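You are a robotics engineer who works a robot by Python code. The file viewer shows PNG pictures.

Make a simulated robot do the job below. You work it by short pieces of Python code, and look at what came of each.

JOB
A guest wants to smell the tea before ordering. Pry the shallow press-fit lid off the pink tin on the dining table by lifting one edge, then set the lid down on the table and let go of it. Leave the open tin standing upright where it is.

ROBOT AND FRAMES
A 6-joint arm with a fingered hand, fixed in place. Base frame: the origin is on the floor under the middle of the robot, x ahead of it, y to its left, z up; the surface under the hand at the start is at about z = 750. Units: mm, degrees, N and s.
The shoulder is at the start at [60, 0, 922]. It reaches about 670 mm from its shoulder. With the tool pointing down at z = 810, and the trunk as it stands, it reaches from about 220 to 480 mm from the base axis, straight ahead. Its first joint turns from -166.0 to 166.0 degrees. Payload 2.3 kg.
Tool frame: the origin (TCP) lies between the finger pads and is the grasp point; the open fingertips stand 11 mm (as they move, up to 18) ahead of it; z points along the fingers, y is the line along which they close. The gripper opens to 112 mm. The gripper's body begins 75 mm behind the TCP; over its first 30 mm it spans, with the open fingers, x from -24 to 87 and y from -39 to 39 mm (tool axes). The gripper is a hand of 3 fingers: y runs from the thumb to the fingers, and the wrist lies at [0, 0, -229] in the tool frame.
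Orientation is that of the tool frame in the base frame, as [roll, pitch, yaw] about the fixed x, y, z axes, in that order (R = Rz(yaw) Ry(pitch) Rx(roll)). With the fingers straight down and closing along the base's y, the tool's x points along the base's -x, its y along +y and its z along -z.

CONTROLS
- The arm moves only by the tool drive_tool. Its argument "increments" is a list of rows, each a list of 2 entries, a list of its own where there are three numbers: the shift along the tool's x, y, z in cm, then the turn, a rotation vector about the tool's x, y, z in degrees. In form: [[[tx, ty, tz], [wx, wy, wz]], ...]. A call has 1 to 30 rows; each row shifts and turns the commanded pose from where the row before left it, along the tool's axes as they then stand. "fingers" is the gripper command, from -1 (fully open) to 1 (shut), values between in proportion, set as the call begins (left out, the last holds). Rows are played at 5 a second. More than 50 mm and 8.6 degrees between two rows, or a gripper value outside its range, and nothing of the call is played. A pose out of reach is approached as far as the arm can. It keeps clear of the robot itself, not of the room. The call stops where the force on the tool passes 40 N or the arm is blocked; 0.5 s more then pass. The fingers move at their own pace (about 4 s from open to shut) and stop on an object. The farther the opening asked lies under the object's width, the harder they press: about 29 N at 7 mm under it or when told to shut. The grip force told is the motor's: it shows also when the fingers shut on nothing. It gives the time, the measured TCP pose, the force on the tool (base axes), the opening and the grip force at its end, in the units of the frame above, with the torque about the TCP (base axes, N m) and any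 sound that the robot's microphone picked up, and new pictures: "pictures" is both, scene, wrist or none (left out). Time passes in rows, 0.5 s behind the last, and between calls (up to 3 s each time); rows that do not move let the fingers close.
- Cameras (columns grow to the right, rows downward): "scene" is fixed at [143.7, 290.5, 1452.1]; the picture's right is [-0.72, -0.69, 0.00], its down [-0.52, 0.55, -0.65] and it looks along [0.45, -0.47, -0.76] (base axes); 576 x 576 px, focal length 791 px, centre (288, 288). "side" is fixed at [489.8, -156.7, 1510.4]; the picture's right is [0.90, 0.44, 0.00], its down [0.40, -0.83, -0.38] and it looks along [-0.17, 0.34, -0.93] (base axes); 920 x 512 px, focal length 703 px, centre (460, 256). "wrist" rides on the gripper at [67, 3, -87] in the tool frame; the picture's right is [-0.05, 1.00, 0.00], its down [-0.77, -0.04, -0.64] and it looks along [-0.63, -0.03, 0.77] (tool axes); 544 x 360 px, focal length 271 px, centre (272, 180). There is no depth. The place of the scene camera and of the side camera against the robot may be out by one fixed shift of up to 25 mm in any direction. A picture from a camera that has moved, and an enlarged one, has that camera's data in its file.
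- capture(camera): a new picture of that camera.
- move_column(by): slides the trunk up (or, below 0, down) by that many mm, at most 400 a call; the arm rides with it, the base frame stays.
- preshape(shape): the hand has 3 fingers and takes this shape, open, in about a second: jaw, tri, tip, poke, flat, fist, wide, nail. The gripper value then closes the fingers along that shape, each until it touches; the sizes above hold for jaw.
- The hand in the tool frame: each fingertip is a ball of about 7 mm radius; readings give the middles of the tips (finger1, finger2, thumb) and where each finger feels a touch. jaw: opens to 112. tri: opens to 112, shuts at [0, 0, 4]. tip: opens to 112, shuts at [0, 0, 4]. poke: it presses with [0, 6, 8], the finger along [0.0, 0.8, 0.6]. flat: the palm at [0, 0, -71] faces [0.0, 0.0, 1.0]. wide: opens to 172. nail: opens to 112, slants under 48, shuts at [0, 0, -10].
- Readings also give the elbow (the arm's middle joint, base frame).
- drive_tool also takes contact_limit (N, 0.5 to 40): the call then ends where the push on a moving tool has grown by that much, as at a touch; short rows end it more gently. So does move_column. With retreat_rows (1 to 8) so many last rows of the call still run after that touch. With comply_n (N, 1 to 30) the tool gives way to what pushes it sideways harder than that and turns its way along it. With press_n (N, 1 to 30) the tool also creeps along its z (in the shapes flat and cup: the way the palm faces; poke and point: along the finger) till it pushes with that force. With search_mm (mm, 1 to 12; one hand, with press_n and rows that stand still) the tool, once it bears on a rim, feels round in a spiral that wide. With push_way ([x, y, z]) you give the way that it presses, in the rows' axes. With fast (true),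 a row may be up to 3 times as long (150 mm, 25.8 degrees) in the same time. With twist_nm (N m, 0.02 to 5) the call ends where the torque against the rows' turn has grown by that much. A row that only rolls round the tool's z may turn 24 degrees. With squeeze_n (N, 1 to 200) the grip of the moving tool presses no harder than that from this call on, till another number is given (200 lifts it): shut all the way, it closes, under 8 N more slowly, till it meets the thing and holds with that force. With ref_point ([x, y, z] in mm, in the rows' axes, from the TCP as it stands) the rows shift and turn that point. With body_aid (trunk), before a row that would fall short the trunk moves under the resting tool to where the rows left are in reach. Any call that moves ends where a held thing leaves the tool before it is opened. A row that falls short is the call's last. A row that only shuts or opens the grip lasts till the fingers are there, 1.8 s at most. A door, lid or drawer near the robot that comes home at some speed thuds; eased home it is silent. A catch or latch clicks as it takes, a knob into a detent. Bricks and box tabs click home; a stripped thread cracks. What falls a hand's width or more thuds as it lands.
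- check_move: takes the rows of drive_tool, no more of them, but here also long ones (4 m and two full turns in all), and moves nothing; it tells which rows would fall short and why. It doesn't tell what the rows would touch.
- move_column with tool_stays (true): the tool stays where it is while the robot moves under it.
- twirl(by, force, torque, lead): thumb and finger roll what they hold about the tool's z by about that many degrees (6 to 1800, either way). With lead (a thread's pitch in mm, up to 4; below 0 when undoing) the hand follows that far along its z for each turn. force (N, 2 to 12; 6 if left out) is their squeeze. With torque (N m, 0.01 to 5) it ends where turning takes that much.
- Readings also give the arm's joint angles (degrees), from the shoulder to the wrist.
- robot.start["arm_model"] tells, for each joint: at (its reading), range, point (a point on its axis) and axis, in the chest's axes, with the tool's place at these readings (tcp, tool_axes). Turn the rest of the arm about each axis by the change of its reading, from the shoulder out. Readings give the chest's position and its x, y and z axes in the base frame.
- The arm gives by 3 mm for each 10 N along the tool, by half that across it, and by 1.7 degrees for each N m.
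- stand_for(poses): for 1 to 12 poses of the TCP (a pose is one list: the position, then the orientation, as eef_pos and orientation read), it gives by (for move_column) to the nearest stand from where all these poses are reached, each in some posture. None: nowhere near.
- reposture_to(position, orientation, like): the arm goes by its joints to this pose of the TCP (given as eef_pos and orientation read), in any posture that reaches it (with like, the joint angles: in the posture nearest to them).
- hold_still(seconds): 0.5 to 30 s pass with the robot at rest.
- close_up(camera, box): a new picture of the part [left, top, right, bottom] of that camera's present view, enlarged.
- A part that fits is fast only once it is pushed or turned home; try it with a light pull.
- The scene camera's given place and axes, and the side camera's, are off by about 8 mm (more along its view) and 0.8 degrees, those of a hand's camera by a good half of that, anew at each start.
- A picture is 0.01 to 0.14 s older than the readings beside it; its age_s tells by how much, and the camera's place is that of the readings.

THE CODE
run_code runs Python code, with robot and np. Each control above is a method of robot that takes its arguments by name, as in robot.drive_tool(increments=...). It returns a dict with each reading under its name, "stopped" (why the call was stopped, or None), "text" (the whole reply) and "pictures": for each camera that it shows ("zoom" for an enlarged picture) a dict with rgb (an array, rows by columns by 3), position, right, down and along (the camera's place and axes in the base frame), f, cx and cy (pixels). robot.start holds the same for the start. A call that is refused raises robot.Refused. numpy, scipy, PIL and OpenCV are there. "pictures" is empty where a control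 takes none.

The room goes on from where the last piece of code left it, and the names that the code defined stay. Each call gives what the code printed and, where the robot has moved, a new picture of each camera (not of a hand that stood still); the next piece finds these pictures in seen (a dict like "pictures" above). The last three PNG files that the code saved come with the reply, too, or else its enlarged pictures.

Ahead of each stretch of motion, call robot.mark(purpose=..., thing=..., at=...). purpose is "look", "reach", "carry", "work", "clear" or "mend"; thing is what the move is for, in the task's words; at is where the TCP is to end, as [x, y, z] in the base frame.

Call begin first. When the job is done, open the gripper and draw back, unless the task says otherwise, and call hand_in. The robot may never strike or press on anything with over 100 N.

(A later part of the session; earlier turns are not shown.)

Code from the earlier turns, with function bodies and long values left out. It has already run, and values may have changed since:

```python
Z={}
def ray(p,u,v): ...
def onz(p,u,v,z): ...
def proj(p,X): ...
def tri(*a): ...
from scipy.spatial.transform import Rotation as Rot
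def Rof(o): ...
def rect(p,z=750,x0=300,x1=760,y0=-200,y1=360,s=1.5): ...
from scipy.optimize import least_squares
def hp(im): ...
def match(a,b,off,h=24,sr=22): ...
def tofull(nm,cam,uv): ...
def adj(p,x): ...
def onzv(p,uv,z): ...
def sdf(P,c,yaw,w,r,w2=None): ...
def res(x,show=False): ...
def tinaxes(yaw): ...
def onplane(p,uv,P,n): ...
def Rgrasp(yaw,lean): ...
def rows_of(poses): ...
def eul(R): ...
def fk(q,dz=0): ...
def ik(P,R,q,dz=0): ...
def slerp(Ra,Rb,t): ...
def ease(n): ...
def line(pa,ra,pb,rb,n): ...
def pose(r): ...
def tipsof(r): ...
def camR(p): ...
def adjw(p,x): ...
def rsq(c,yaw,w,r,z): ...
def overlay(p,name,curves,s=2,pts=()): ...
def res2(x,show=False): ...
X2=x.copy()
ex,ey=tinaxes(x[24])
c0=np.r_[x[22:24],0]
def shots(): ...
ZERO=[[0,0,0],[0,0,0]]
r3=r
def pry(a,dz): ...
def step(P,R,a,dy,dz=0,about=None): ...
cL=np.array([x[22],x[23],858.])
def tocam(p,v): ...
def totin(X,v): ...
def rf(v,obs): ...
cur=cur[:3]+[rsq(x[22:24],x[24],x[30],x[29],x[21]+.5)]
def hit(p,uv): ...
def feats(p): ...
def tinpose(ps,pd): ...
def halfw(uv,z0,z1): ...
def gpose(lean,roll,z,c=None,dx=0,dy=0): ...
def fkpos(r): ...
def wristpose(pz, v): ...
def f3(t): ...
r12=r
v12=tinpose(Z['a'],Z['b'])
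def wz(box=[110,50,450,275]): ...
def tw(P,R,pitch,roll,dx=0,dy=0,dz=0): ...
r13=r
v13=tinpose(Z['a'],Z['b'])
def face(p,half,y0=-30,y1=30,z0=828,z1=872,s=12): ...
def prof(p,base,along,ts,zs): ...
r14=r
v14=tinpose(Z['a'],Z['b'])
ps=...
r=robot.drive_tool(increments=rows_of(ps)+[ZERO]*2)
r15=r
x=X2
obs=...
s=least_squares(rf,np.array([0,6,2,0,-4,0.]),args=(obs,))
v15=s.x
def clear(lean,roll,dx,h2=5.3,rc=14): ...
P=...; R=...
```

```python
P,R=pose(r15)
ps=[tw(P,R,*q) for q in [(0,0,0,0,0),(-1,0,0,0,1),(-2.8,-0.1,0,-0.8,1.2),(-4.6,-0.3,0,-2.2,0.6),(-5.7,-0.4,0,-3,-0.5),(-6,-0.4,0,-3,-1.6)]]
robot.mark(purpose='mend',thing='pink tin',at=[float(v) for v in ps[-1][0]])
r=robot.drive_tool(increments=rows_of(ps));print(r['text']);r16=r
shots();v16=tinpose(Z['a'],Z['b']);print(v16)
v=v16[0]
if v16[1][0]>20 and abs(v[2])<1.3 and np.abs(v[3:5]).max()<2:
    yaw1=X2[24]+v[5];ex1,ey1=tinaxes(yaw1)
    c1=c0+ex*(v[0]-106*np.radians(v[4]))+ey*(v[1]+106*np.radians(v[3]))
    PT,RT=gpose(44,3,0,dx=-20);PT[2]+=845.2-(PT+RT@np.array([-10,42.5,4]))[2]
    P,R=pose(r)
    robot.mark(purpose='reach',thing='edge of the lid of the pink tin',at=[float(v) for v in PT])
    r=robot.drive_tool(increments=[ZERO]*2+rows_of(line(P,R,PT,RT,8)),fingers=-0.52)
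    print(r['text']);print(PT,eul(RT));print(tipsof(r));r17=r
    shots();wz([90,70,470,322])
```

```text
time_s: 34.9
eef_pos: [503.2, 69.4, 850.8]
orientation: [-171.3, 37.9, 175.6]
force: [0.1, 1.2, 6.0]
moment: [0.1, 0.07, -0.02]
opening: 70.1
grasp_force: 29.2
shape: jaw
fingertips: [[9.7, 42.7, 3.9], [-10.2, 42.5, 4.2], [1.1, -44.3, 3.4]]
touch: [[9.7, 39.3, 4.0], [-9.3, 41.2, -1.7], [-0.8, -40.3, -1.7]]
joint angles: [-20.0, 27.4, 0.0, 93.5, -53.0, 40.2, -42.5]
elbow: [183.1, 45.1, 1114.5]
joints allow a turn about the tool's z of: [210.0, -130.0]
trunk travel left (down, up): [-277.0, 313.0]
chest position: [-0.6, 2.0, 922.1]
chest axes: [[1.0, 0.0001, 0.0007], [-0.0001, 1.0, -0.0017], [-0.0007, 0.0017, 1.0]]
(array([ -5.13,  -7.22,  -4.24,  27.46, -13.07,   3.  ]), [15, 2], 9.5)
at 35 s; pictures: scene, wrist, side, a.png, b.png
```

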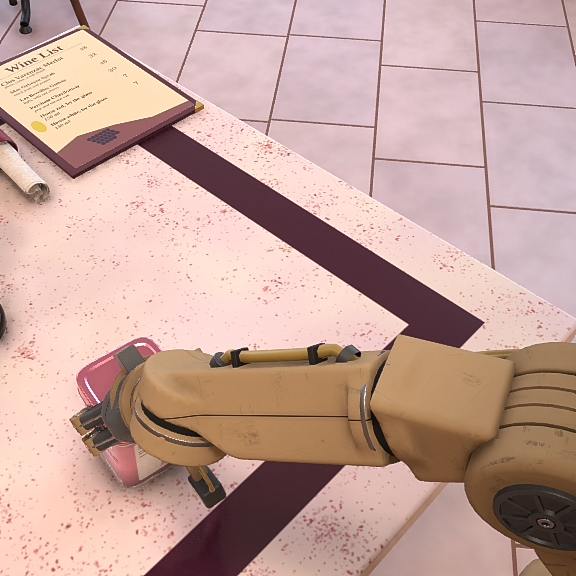

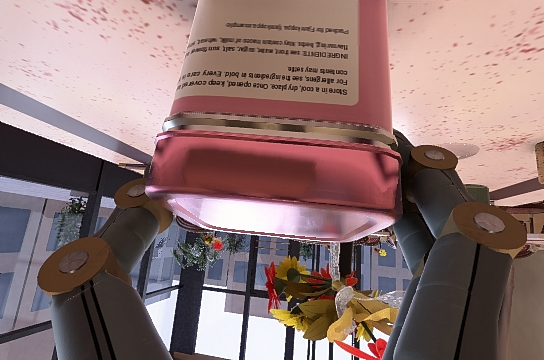

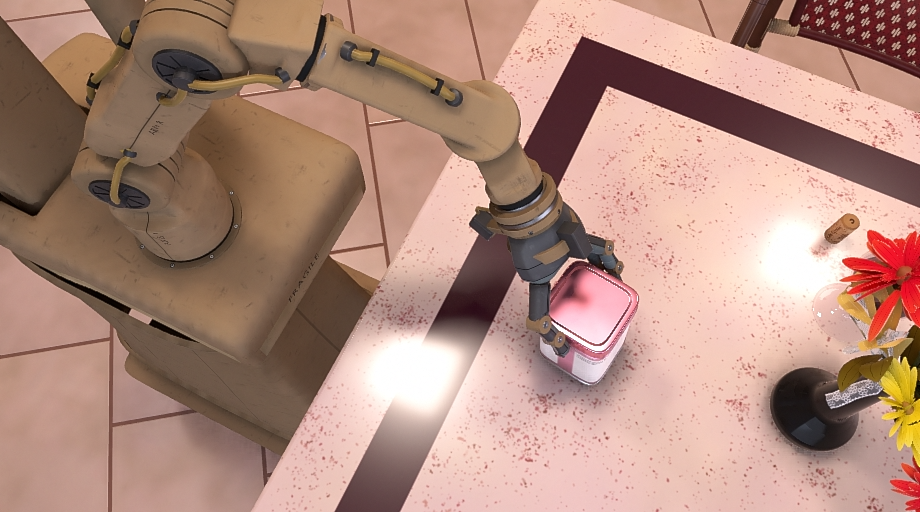

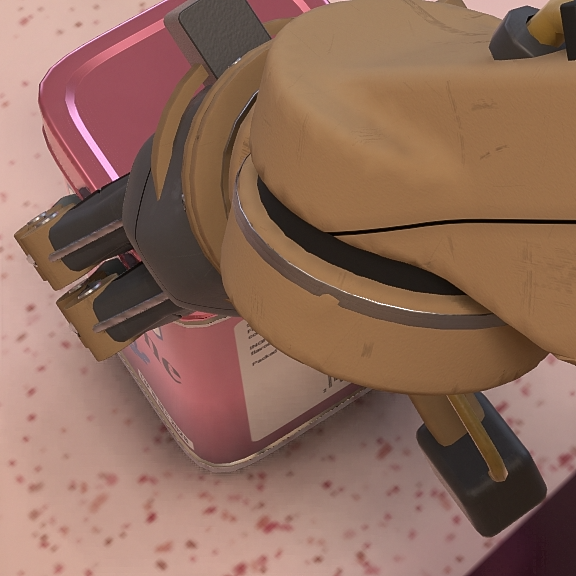

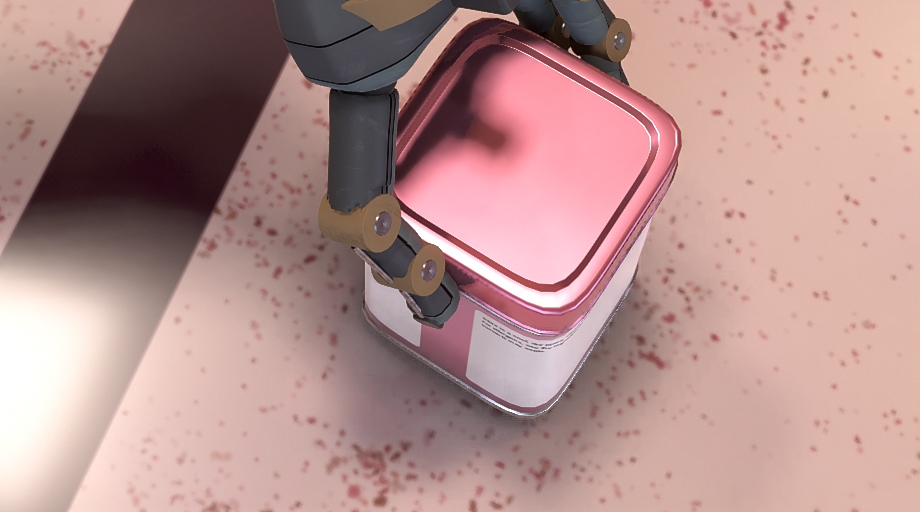

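```python
obs=[(adj(Z['a'],x[0:6]),'ring',[(70,100),(100,155),(150,31),(88,68)]),
     (adj(Z['a'],x[0:6]),'top',[(38,92),(53,65),(120,22)]),
     (adj(Z['a'],x[0:6]),'bot',[(218,475),(290,441),(360,400),(160,424)]),
     (adj(Z['b'],x[6:12]),'ring',[(497,37),(577,77),(655,133),(616,210),(545,284),(470,241),(396,190)]),
     (adj(Z['b'],x[6:12]),'bot',[(362,312),(376,334),(450,380),(528,421),(553,409),(597,342),(637,276)])]
s=least_squares(rf,np.array([0,6,2,0,-7,0.]),args=(obs,));print(s.x,np.std(s.fun));v16=s.x
def intin(r,v):
    P,R=pose(r);o=[]
    for k in ('fingertips','touch'):
        X=np.array([P+R@np.array(t) for t in r[k] if t is not None]);T=totin(X,v)-c0;o.append(np.c_[T@ex,T@ey,T[:,2]])
    return np.hstack(o).round(1)
for q,v in ((r3,np.zeros(6)),(r12,v12[0]),(r13,v13[0]),(r14,v14[0]),(r15,v15),(r16,v16)): print(intin(q,v))
```

```text
[ 0.26  6.65  3.    0.1  -6.93 -1.89] 0.5957357923632498
[[ -7.3  42.7 856.1  -7.9  38.5 856.6]
 [ 11.7  42.5 862.2  10.7  39.7 861.6]
 [  1.8 -46.3 858.9   1.3 -42.4 860.6]]
[[ -9.2  39.9 836.2  -9.7  35.8 836.4]
 [  8.5  41.4 845.    7.6  39.8 848.4]
 [ -0.3 -46.4 853.3  -3.9 -42.  859.6]]
[[ -8.1  39.7 835.2  -7.8  35.5 835.7]
 [  8.4  41.6 845.9   6.2  39.4 849. ]
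 [  1.1 -46.5 852.4  -3.1 -42.4 857.5]]
[[ -7.5  40.9 834.4  -8.1  36.5 835.3]
 [  8.5  43.3 844.5   7.8  40.9 847.8]
 [  0.8 -45.4 850.1  -9.3 -41.3 864.2]]
[[ -6.9  39.8 834.6  -5.9  36.9 833.8]
 [ 10.   42.6 844.4   8.5  40.2 848.6]
 [  2.8 -44.5 851.9   1.  -41.  853. ]]
[[-10.2  38.1 834.6 -10.   34.7 834.9]
 [  6.9  39.7 844.6   3.1  38.8 849.3]
 [  0.  -47.4 849.9  -1.2 -42.8 854.7]]
at 35 s; pictures: none, as the robot has not moved
```

```python
P,R=pose(r16)
ps=[tw(P,R,*q) for q in [(0,0,0,0,0),(0,0,0,0,2),(-0.5,0,0,0,3.8),(-2,0,0,-0.8,4),(-4,0,0,-2,3.2),(-5.8,0,0,-3.2,2.4),(-6.8,0,0,-4,1.6),(-7,0,0,-4,0.6),(-7,0,0,-4,-0.4)]]
robot.mark(purpose='mend',thing='pink tin',at=[float(v) for v in ps[-1][0]])
r=robot.drive_tool(increments=rows_of(ps));print(r['text']);r17=r
shots();v17=tinpose(Z['a'],Z['b']);print(v17);print(intin(r,v17[0]))
```

```text
time_s: 36.7
eef_pos: [504.0, 64.9, 848.8]
orientation: [-171.9, 30.7, 175.4]
force: [1.2, 0.4, 0.2]
moment: [-0.04, 0.01, -0.01]
opening: 70.1
grasp_force: 28.2
shape: jaw
fingertips: [[9.7, 42.7, 3.9], [-10.2, 42.5, 4.2], [1.1, -44.3, 3.4]]
touch: [[9.8, 39.1, 4.0], [-9.7, 41.3, -0.2], [0.7, -39.9, -2.1]]
joint angles: [-17.5, 30.9, 0.0, 83.5, -41.0, 50.2, -62.1]
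elbow: [196.2, 44.5, 1104.6]
joints allow a turn about the tool's z of: [230.0, -110.0]
trunk travel left (down, up): [-277.0, 313.0]
chest position: [0.5, 1.5, 922.3]
chest axes: [[1.0, 0.0, 0.0001], [0.0, 1.0, -0.0015], [-0.0001, 0.0015, 1.0]]
(array([ 2.56,  1.05,  0.82,  0.16, -1.11,  0.11]), [124, 5], 0.06)
[[ -9.1  39.6 834.6  -9.1  36.  834.9]
 [  8.3  40.7 844.2   5.7  39.9 847.9]
 [ -1.2 -46.1 850.   -3.7 -41.2 854.4]]
at 37 s; pictures: scene, wrist, side, a.png, b.png
```

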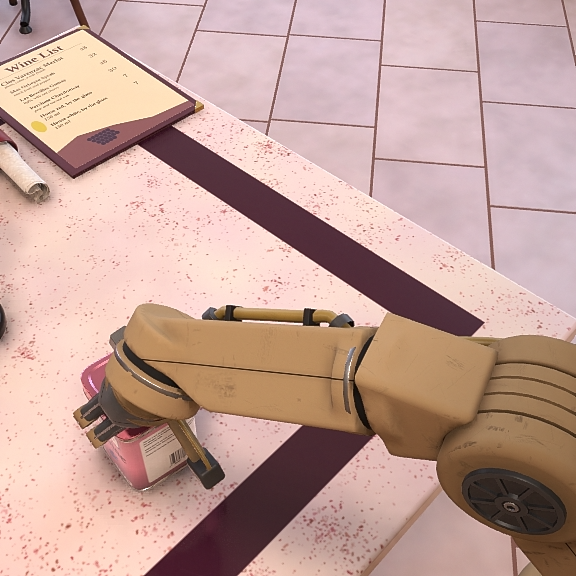

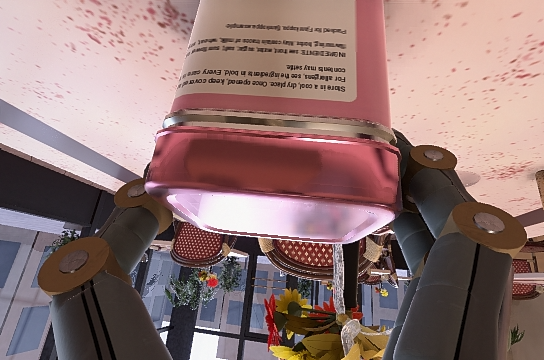

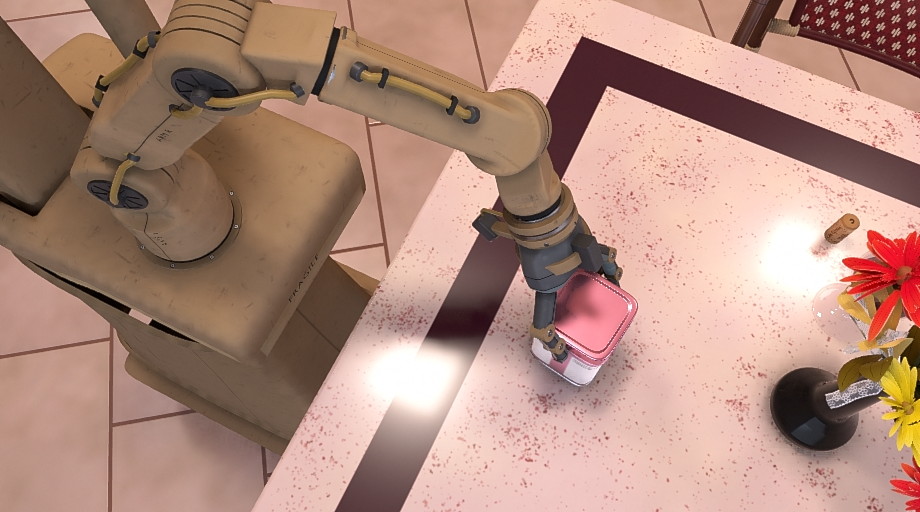

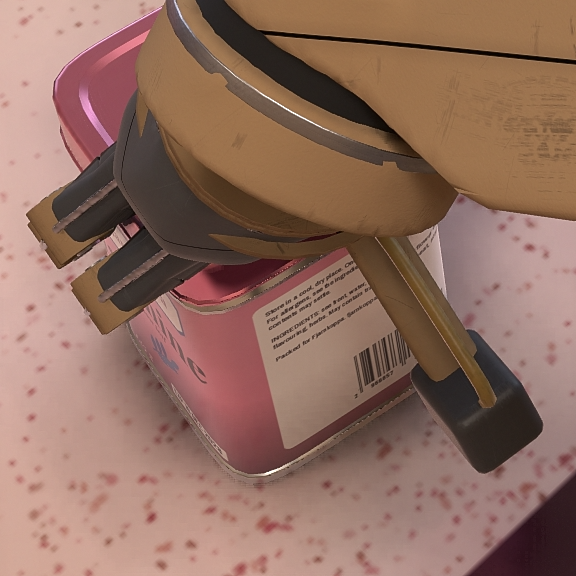

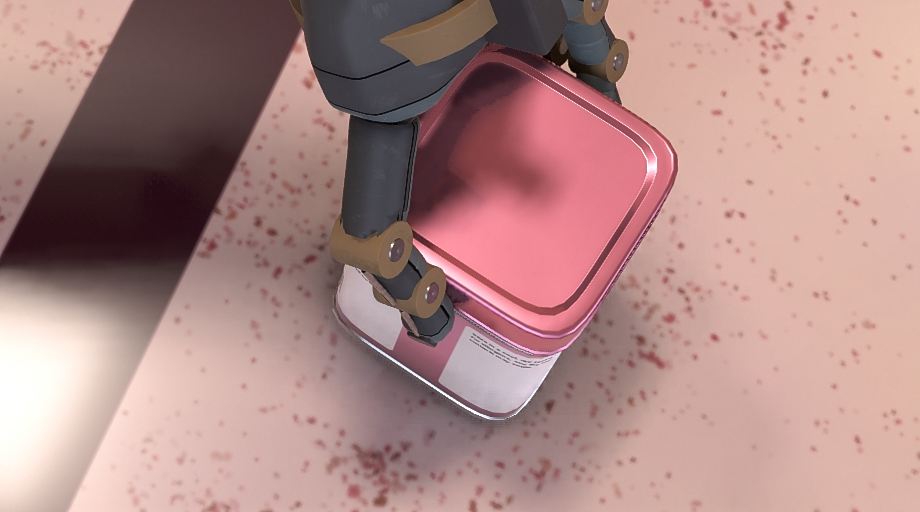

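```python
v=v17[0]
yaw1=X2[24]+v[5];ex1,ey1=tinaxes(yaw1)
c1=c0+ex*(v[0]-106*np.radians(v[4]))+ey*(v[1]+106*np.radians(v[3]))
PT,RT=gpose(44,3,0,dx=-20,dy=-1);PT[2]+=845.0-(PT+RT@np.array([-10,42.5,4]))[2]
P,R=pose(r17)
rows=[ZERO]*2+rows_of(line(P,R,PT,RT,8))
print(robot.check_move(increments=rows)['text'])
robot.mark(purpose='reach',thing='edge of the lid of the pink tin',at=[float(v) for v in PT])
r=robot.drive_tool(increments=rows,fingers=-0.52)
print(r['text']);print(PT,eul(RT));print(tipsof(r));r18=r
shots();wz([90,70,470,322])
vv=np.array([4.6,1.35,0,0,0,0.1])
overlay(tocam(adjw(Z['w'],X2[12:18]),vv),'w.png',cur[:3],2,totin(tipsof(r),vv))
overlay(tocam(adj(Z['b'],X2[6:12]),vv),'b.png',cur[:2],1,totin(tipsof(r),vv))
print(fkpos(r))
```

```text
every row is in reach
fingertips at the last pose, as now bent (base frame): [[489.0, 112.0, 830.0], [503.0, 109.0, 844.0], [481.0, 25.0, 833.0]]
time_s: 39.9
eef_pos: [487.0, 68.4, 837.5]
orientation: [175.9, 43.8, 168.5]
force: [0.4, -0.5, -0.7]
moment: [-0.03, 0.01, 0.03]
opening: 85.6
grasp_force: 0.0
shape: jaw
fingertips: [[10.5, 50.2, 3.8], [-9.9, 49.0, 5.4], [-0.5, -50.1, 3.0]]
joint angles: [-17.1, 20.2, 0.0, 113.4, -78.1, 18.7, -0.8]
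elbow: [163.2, 31.9, 1128.4]
joints allow a turn about the tool's z of: [170.0, -170.0]
trunk travel left (down, up): [-277.0, 313.0]
chest position: [0.2, 1.5, 922.2]
chest axes: [[1.0, 0.0, 0.0004], [0.0, 1.0, -0.0014], [-0.0004, 0.0014, 1.0]]
[485.73  68.66 838.71] [175.83305600811101, 43.92422067846996, 168.07757330389143]
[[489.75 119.22 830.09]
 [505.1  114.99 842.99]
 [481.89  18.66 833.1 ]]
[487.28  67.45 837.99]
at 40 s; pictures: scene, wrist, side, a.png, w.png, b.png
```

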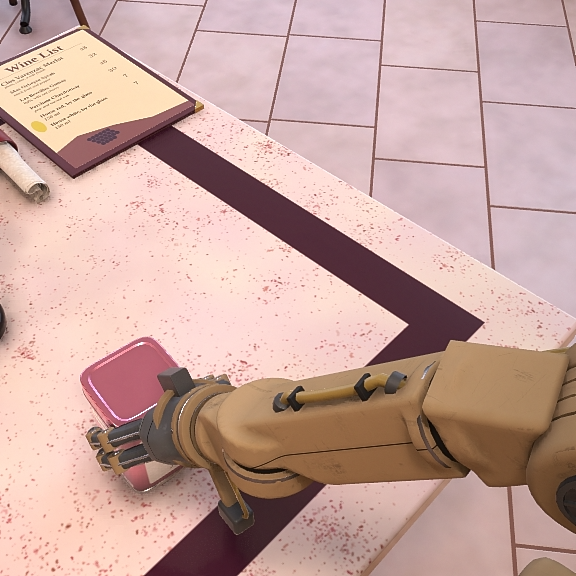

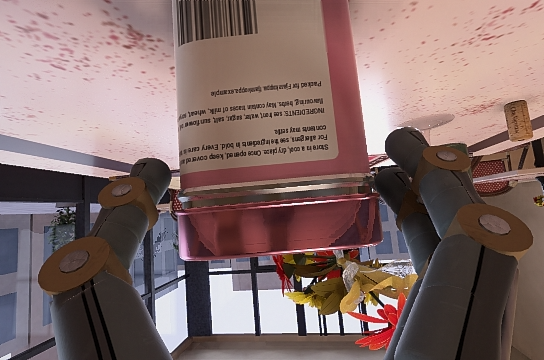

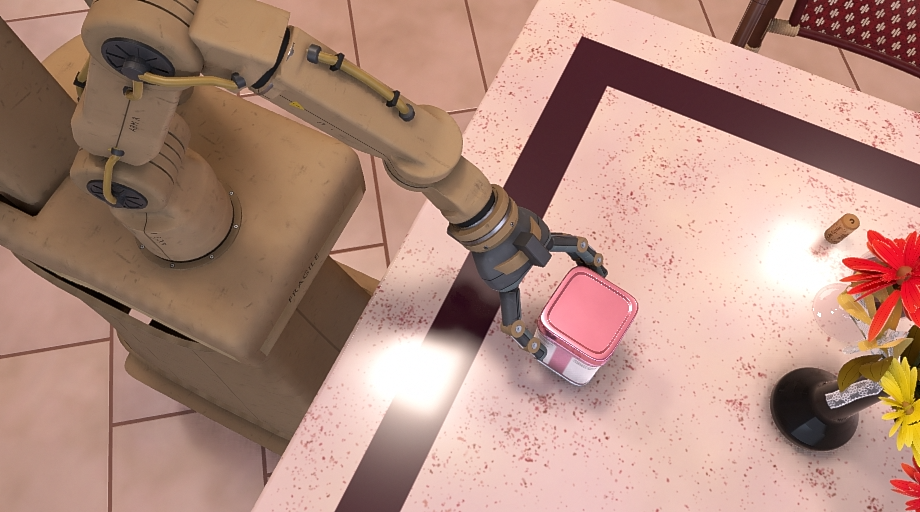

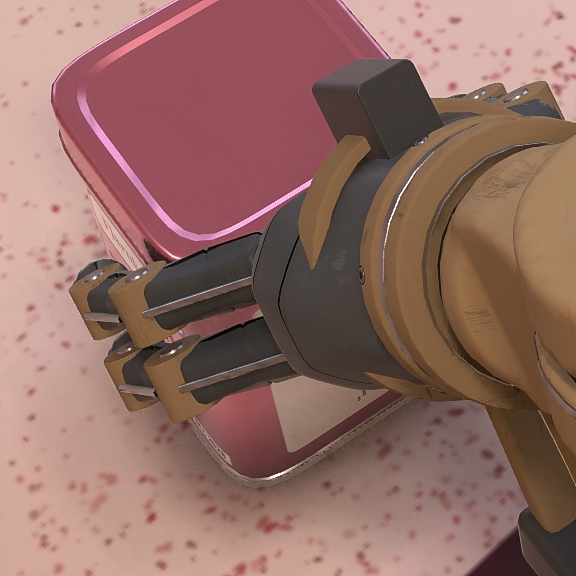

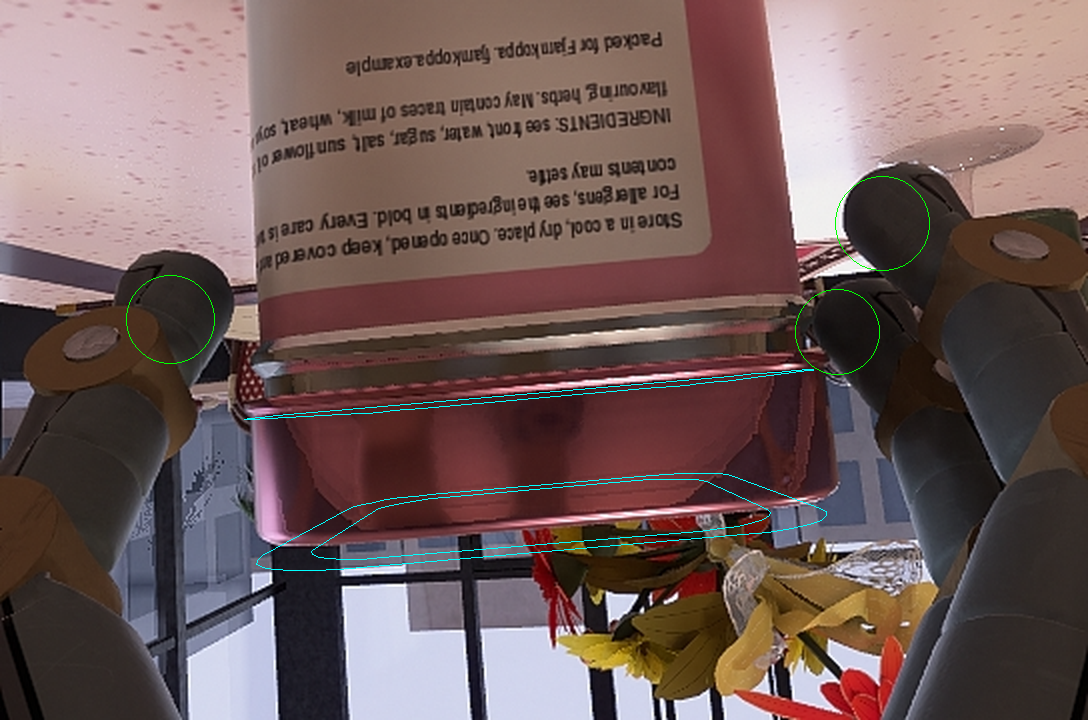

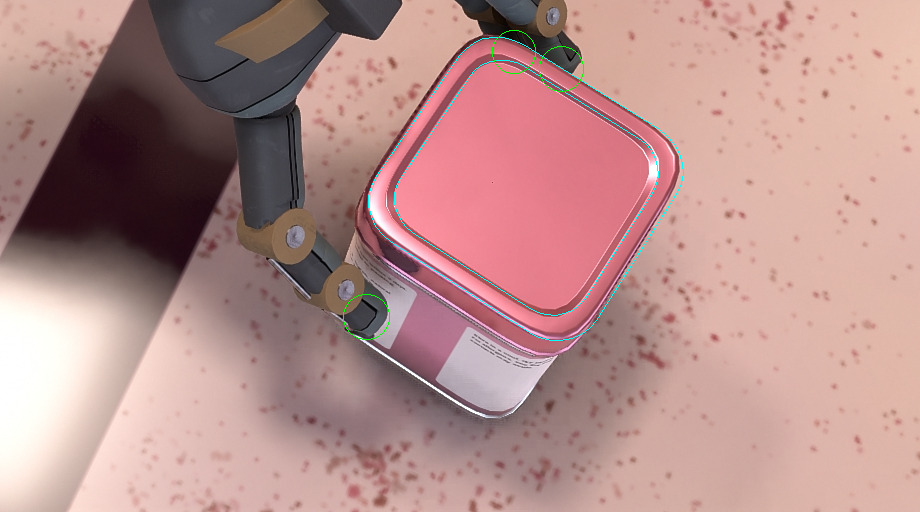

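```python
P,R=pose(r18)
rows=rows_of([(P,R),(P-ex1*1.3+ey1*0.5+[0,0,1.3],R)])+[ZERO]*4
r=robot.drive_tool(increments=rows,fingers=1-2*59/112)
print(r['text']);print(tipsof(r));r19=r
shots();wz([110,90,450,315]);print(intin(r,np.array([3.8,1.35,0,0,0,0.1])))
```

```text
time_s: 41.3
eef_pos: [484.7, 70.0, 838.9]
orientation: [176.2, 43.9, 168.6]
force: [-0.7, -0.8, 0.4]
mean force: [-0.13, -0.18, -0.06]
moment: [-0.09, 0.07, 0.0]
opening: 63.0
grasp_force: 19.6
shape: jaw
fingertips: [[9.9, 36.2, 3.5], [-10.4, 39.4, 3.4], [0.0, -40.3, 3.3]]
touch: [[8.8, 31.8, 5.7], [-10.5, 36.7, 4.2], [-1.6, -36.5, 4.5]]
joint angles: [-17.4, 19.8, 0.0, 113.7, -77.7, 19.2, -1.3]
elbow: [160.8, 33.0, 1128.2]
joints allow a turn about the tool's z of: [170.0, -170.0]
trunk travel left (down, up): [-277.0, 313.0]
chest position: [0.2, 1.5, 922.2]
chest axes: [[1.0, 0.0, 0.0004], [0.0, 1.0, -0.0014], [-0.0004, 0.0014, 1.0]]
heard: pop
[[485.64 106.9  831.25]
 [500.39 107.17 845.55]
 [480.85  29.98 834.6 ]]
[[-28.1  36.6 831.2 -25.7  32.2 830.2]
 [-13.5  39.2 845.5 -12.9  36.5 844.9]
 [-20.7 -40.1 834.6 -18.8 -36.3 835. ]]
at 41 s; pictures: scene, wrist, side, a.png, b.png, w.png
```

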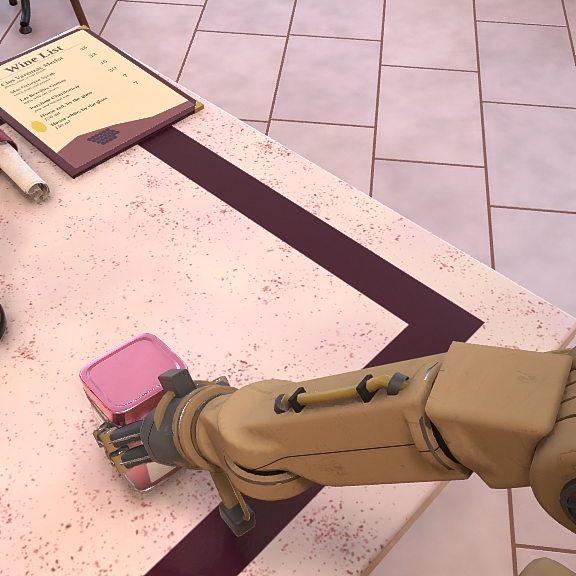

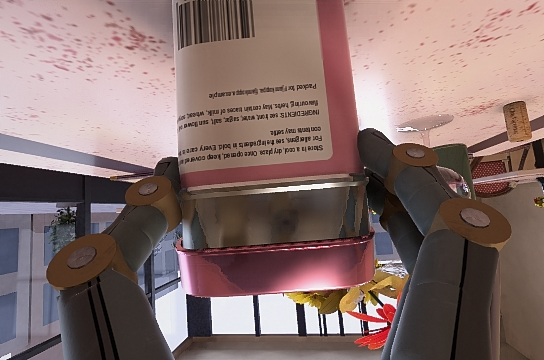

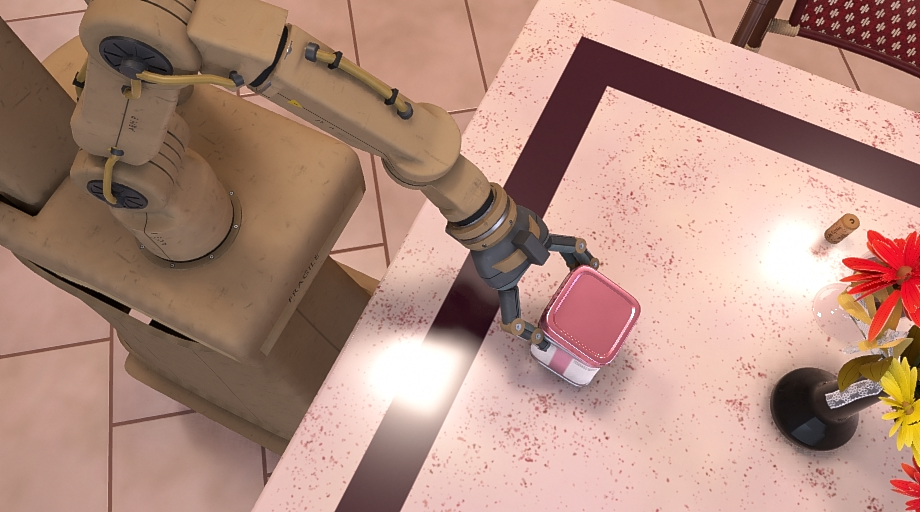

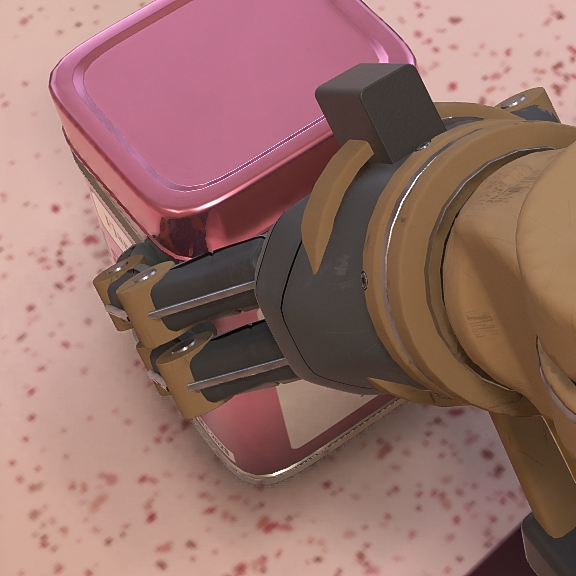

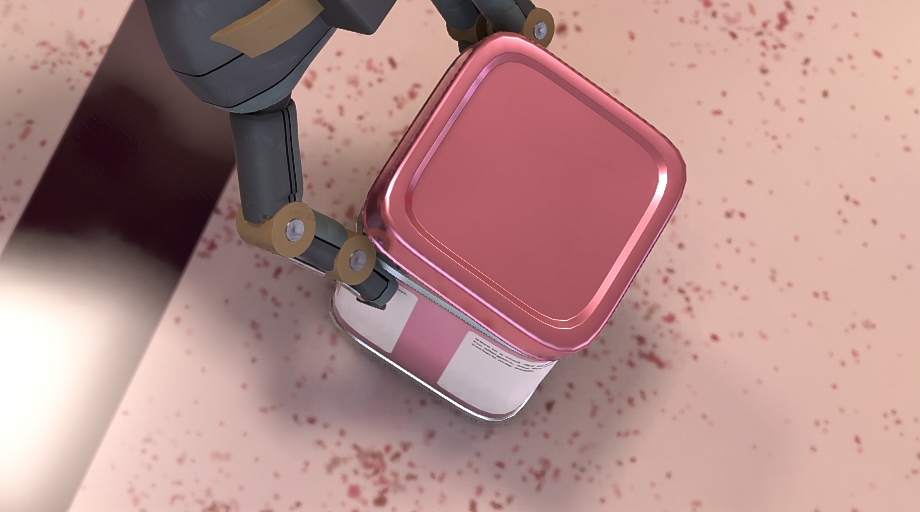

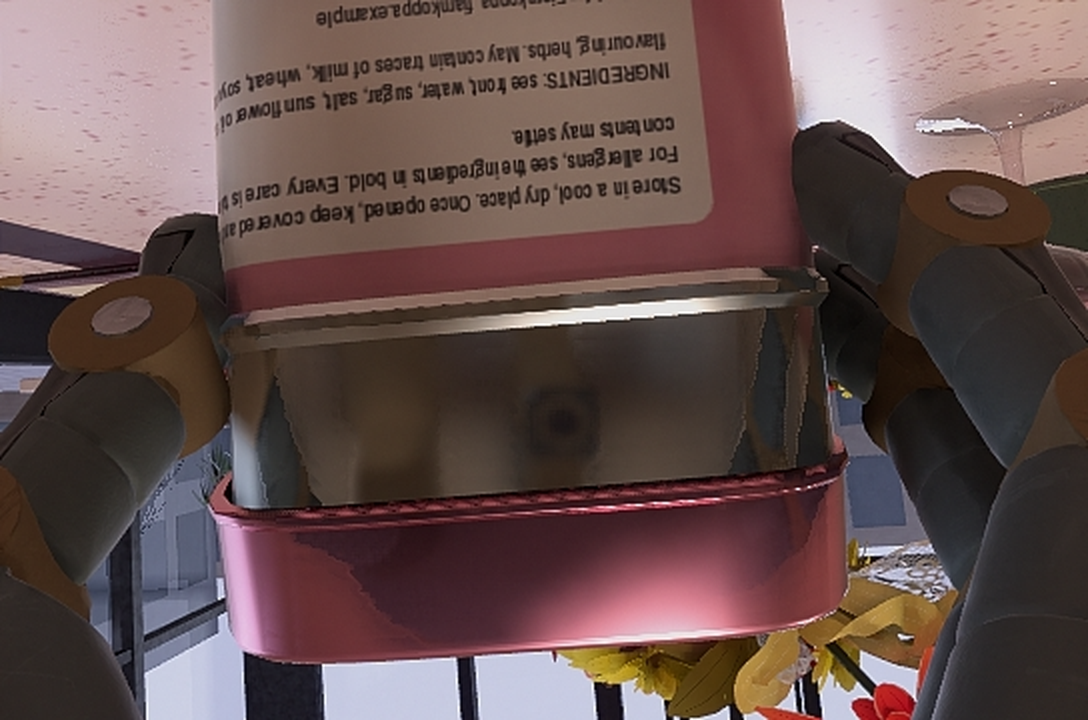

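```python
Z['a']=robot.close_up(camera='scene',box=[55,320,225,490])['pictures']['zoom']
Z['b2']=robot.close_up(camera='side',box=[490,255,650,415])['pictures']['zoom']
print(np.abs(Z['b2']['rgb'].astype(float)-Z['b']['rgb']).mean())
Z['a0']=robot.close_up(camera='scene',box=[65,350,235,520])['pictures']['zoom']
obs=[(adj(Z['a0'],x[0:6]),'ring',[(77,75),(115,135),(185,189),(270,150),(95,47),(150,18),(375,45)]),
     (adj(Z['a0'],x[0:6]),'top',[(49,78),(66,52),(130,16),(385,28)]),
     (adj(Z['b2'],x[6:12]),'ring',[(510,58),(590,104),(664,180),(625,262),(563,325),(485,280),(409,208),(452,128)]),
     (adj(Z['b2'],x[6:12]),'top',[(505,31),(535,40),(600,83),(670,137),(686,170),(645,262)])]
s=least_squares(rf,np.array([4,1,8,0,10,0.]),args=(obs,));print(s.x,np.std(s.fun));vL=s.x
overlay(tocam(adj(Z['a'],x[0:6]),vL),'a.png',cur[:3],2);overlay(tocam(adj(Z['b2'],x[6:12]),vL),'b.png',cur[:3],1)
overlay(tocam(adjw(Z['w'],x[12:18]*0.3),vL),'w.png',cur[:3],2)
```

```text
0.8143894361413043
[ 6.49 -0.11  6.71  1.13 11.86  0.89] 0.5163348212730888
at 41 s; pictures: a.png, b.png, w.png
```

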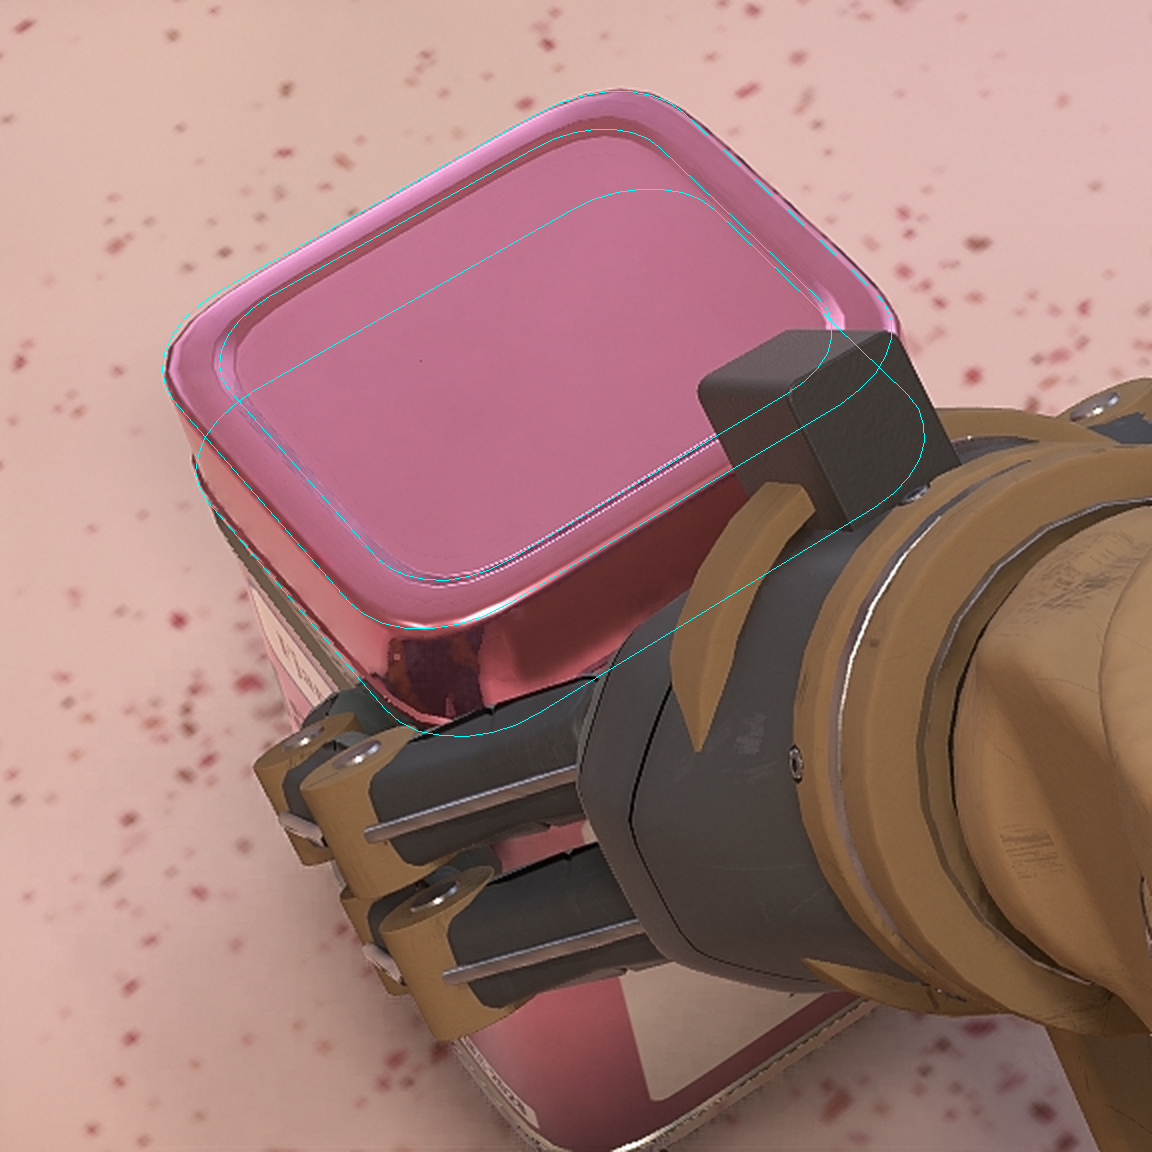

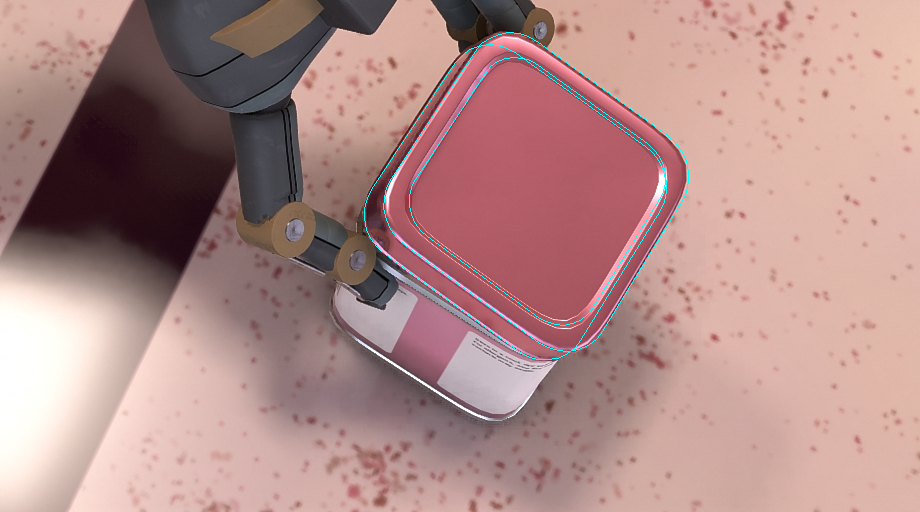

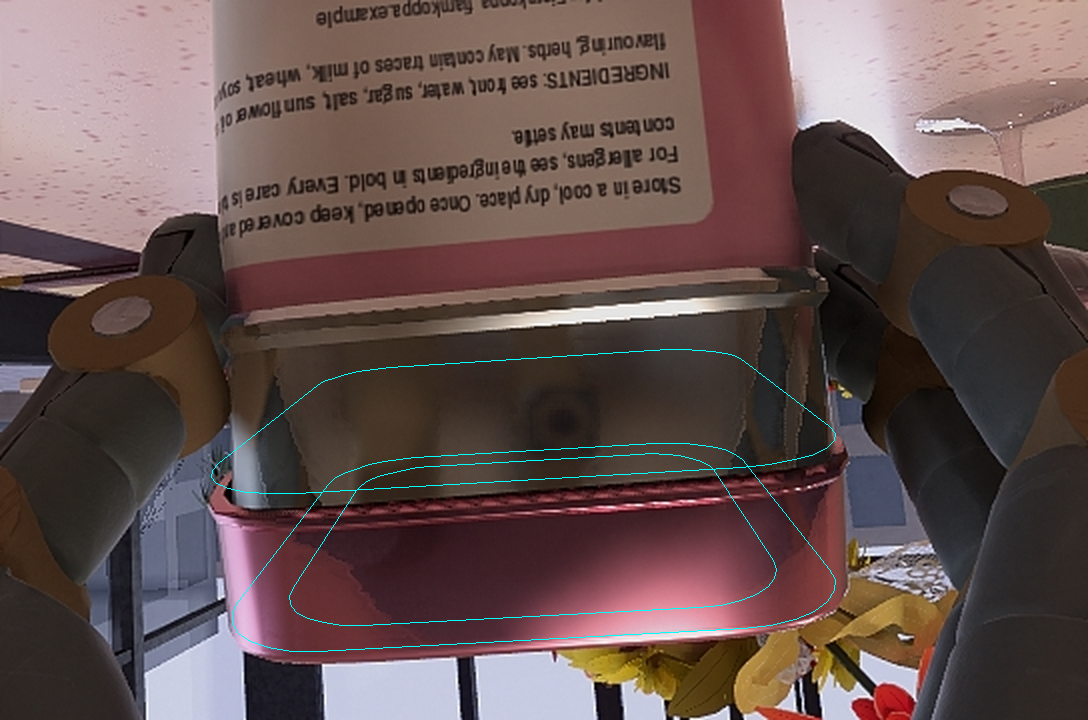

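```python
vL=np.array([6.3,0.1,7.2,1.0,12.5,0.8])
def fromtin(Xl,v):
    Q=Rot.from_rotvec(ex*v[3]+ey*v[4]+np.array([0,0,v[5]]),degrees=True).as_matrix()
    return cL+ex*v[0]+ey*v[1]+[0,0,v[2]]+Q@(Xl-cL),Q
G,QL=fromtin(c0-ex*8+[0,0,858.6],vL)
RG=QL@Rgrasp(X2[24],27.0);PG=G-RG[:,2]*4
P,R=pose(r19)
rows=[ZERO]*3+rows_of(line(P,R,PG,RG,11))
ck=robot.check_move(increments=rows);print(ck['text'])
if 'every row is in reach' in ck['text']:
    robot.mark(purpose='reach',thing='lid of the pink tin',at=[float(v) for v in PG])
    r=robot.drive_tool(increments=rows,fingers=1-2*93/112)
    print(r['text']);print(PG,eul(RG));r20=r
    T=totin(tipsof(r),vL)-c0;print(np.c_[T@ex,T@ey,T[:,2]],fkpos(r))
    shots();wz([90,20,470,272])
    overlay(tocam(adj(Z['a'],x[0:6]),vL),'a.png',cur[:3],2,totin(tipsof(r),vL))
    overlay(tocam(adjw(Z['w'],x[12:18]*0.5),vL),'w.png',cur[:3],2,totin(tipsof(r),vL));print(tinpose(Z['a'],Z['b']))
```

```text
every row is in reach
fingertips at the last pose, as now bent (base frame): [[498.0, 102.0, 866.0], [518.0, 102.0, 871.0], [496.0, 24.0, 868.0]]
time_s: 45.9
eef_pos: [501.5, 64.5, 870.6]
orientation: [178.8, 14.4, 171.1]
force: [0.4, -0.8, 0.7]
moment: [0.03, -0.04, -0.01]
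opening: 92.5
grasp_force: 0.0
shape: jaw
fingertips: [[9.9, 53.3, 3.2], [-10.1, 54.2, 4.9], [0.6, -55.6, 3.5]]
joint angles: [-9.9, 43.2, 0.0, 48.3, -29.5, 88.7, -96.9]
elbow: [236.7, 29.8, 1067.1]
joints allow a turn about the tool's z of: [270.0, -70.0]
trunk travel left (down, up): [-277.0, 313.0]
chest position: [0.5, 1.5, 922.2]
chest axes: [[1.0, 0.0, 0.0002], [0.0, 1.0, -0.0014], [-0.0002, 0.0014, 1.0]]
[501.28  65.88 871.39] [178.88549577237325, 14.503303389066119, 171.2685276815969]
[[-16.5   51.99 854.28]
 [  2.11  52.83 861.82]
 [ -8.31 -56.94 858.01]] [502.47  63.76 871.18]
(array([ 3.73,  0.43,  0.02, -0.  , -0.  ,  1.39]), [172, 8], 0.08)
at 46 s; pictures: scene, wrist, side, b.png, a.png, w.png
```

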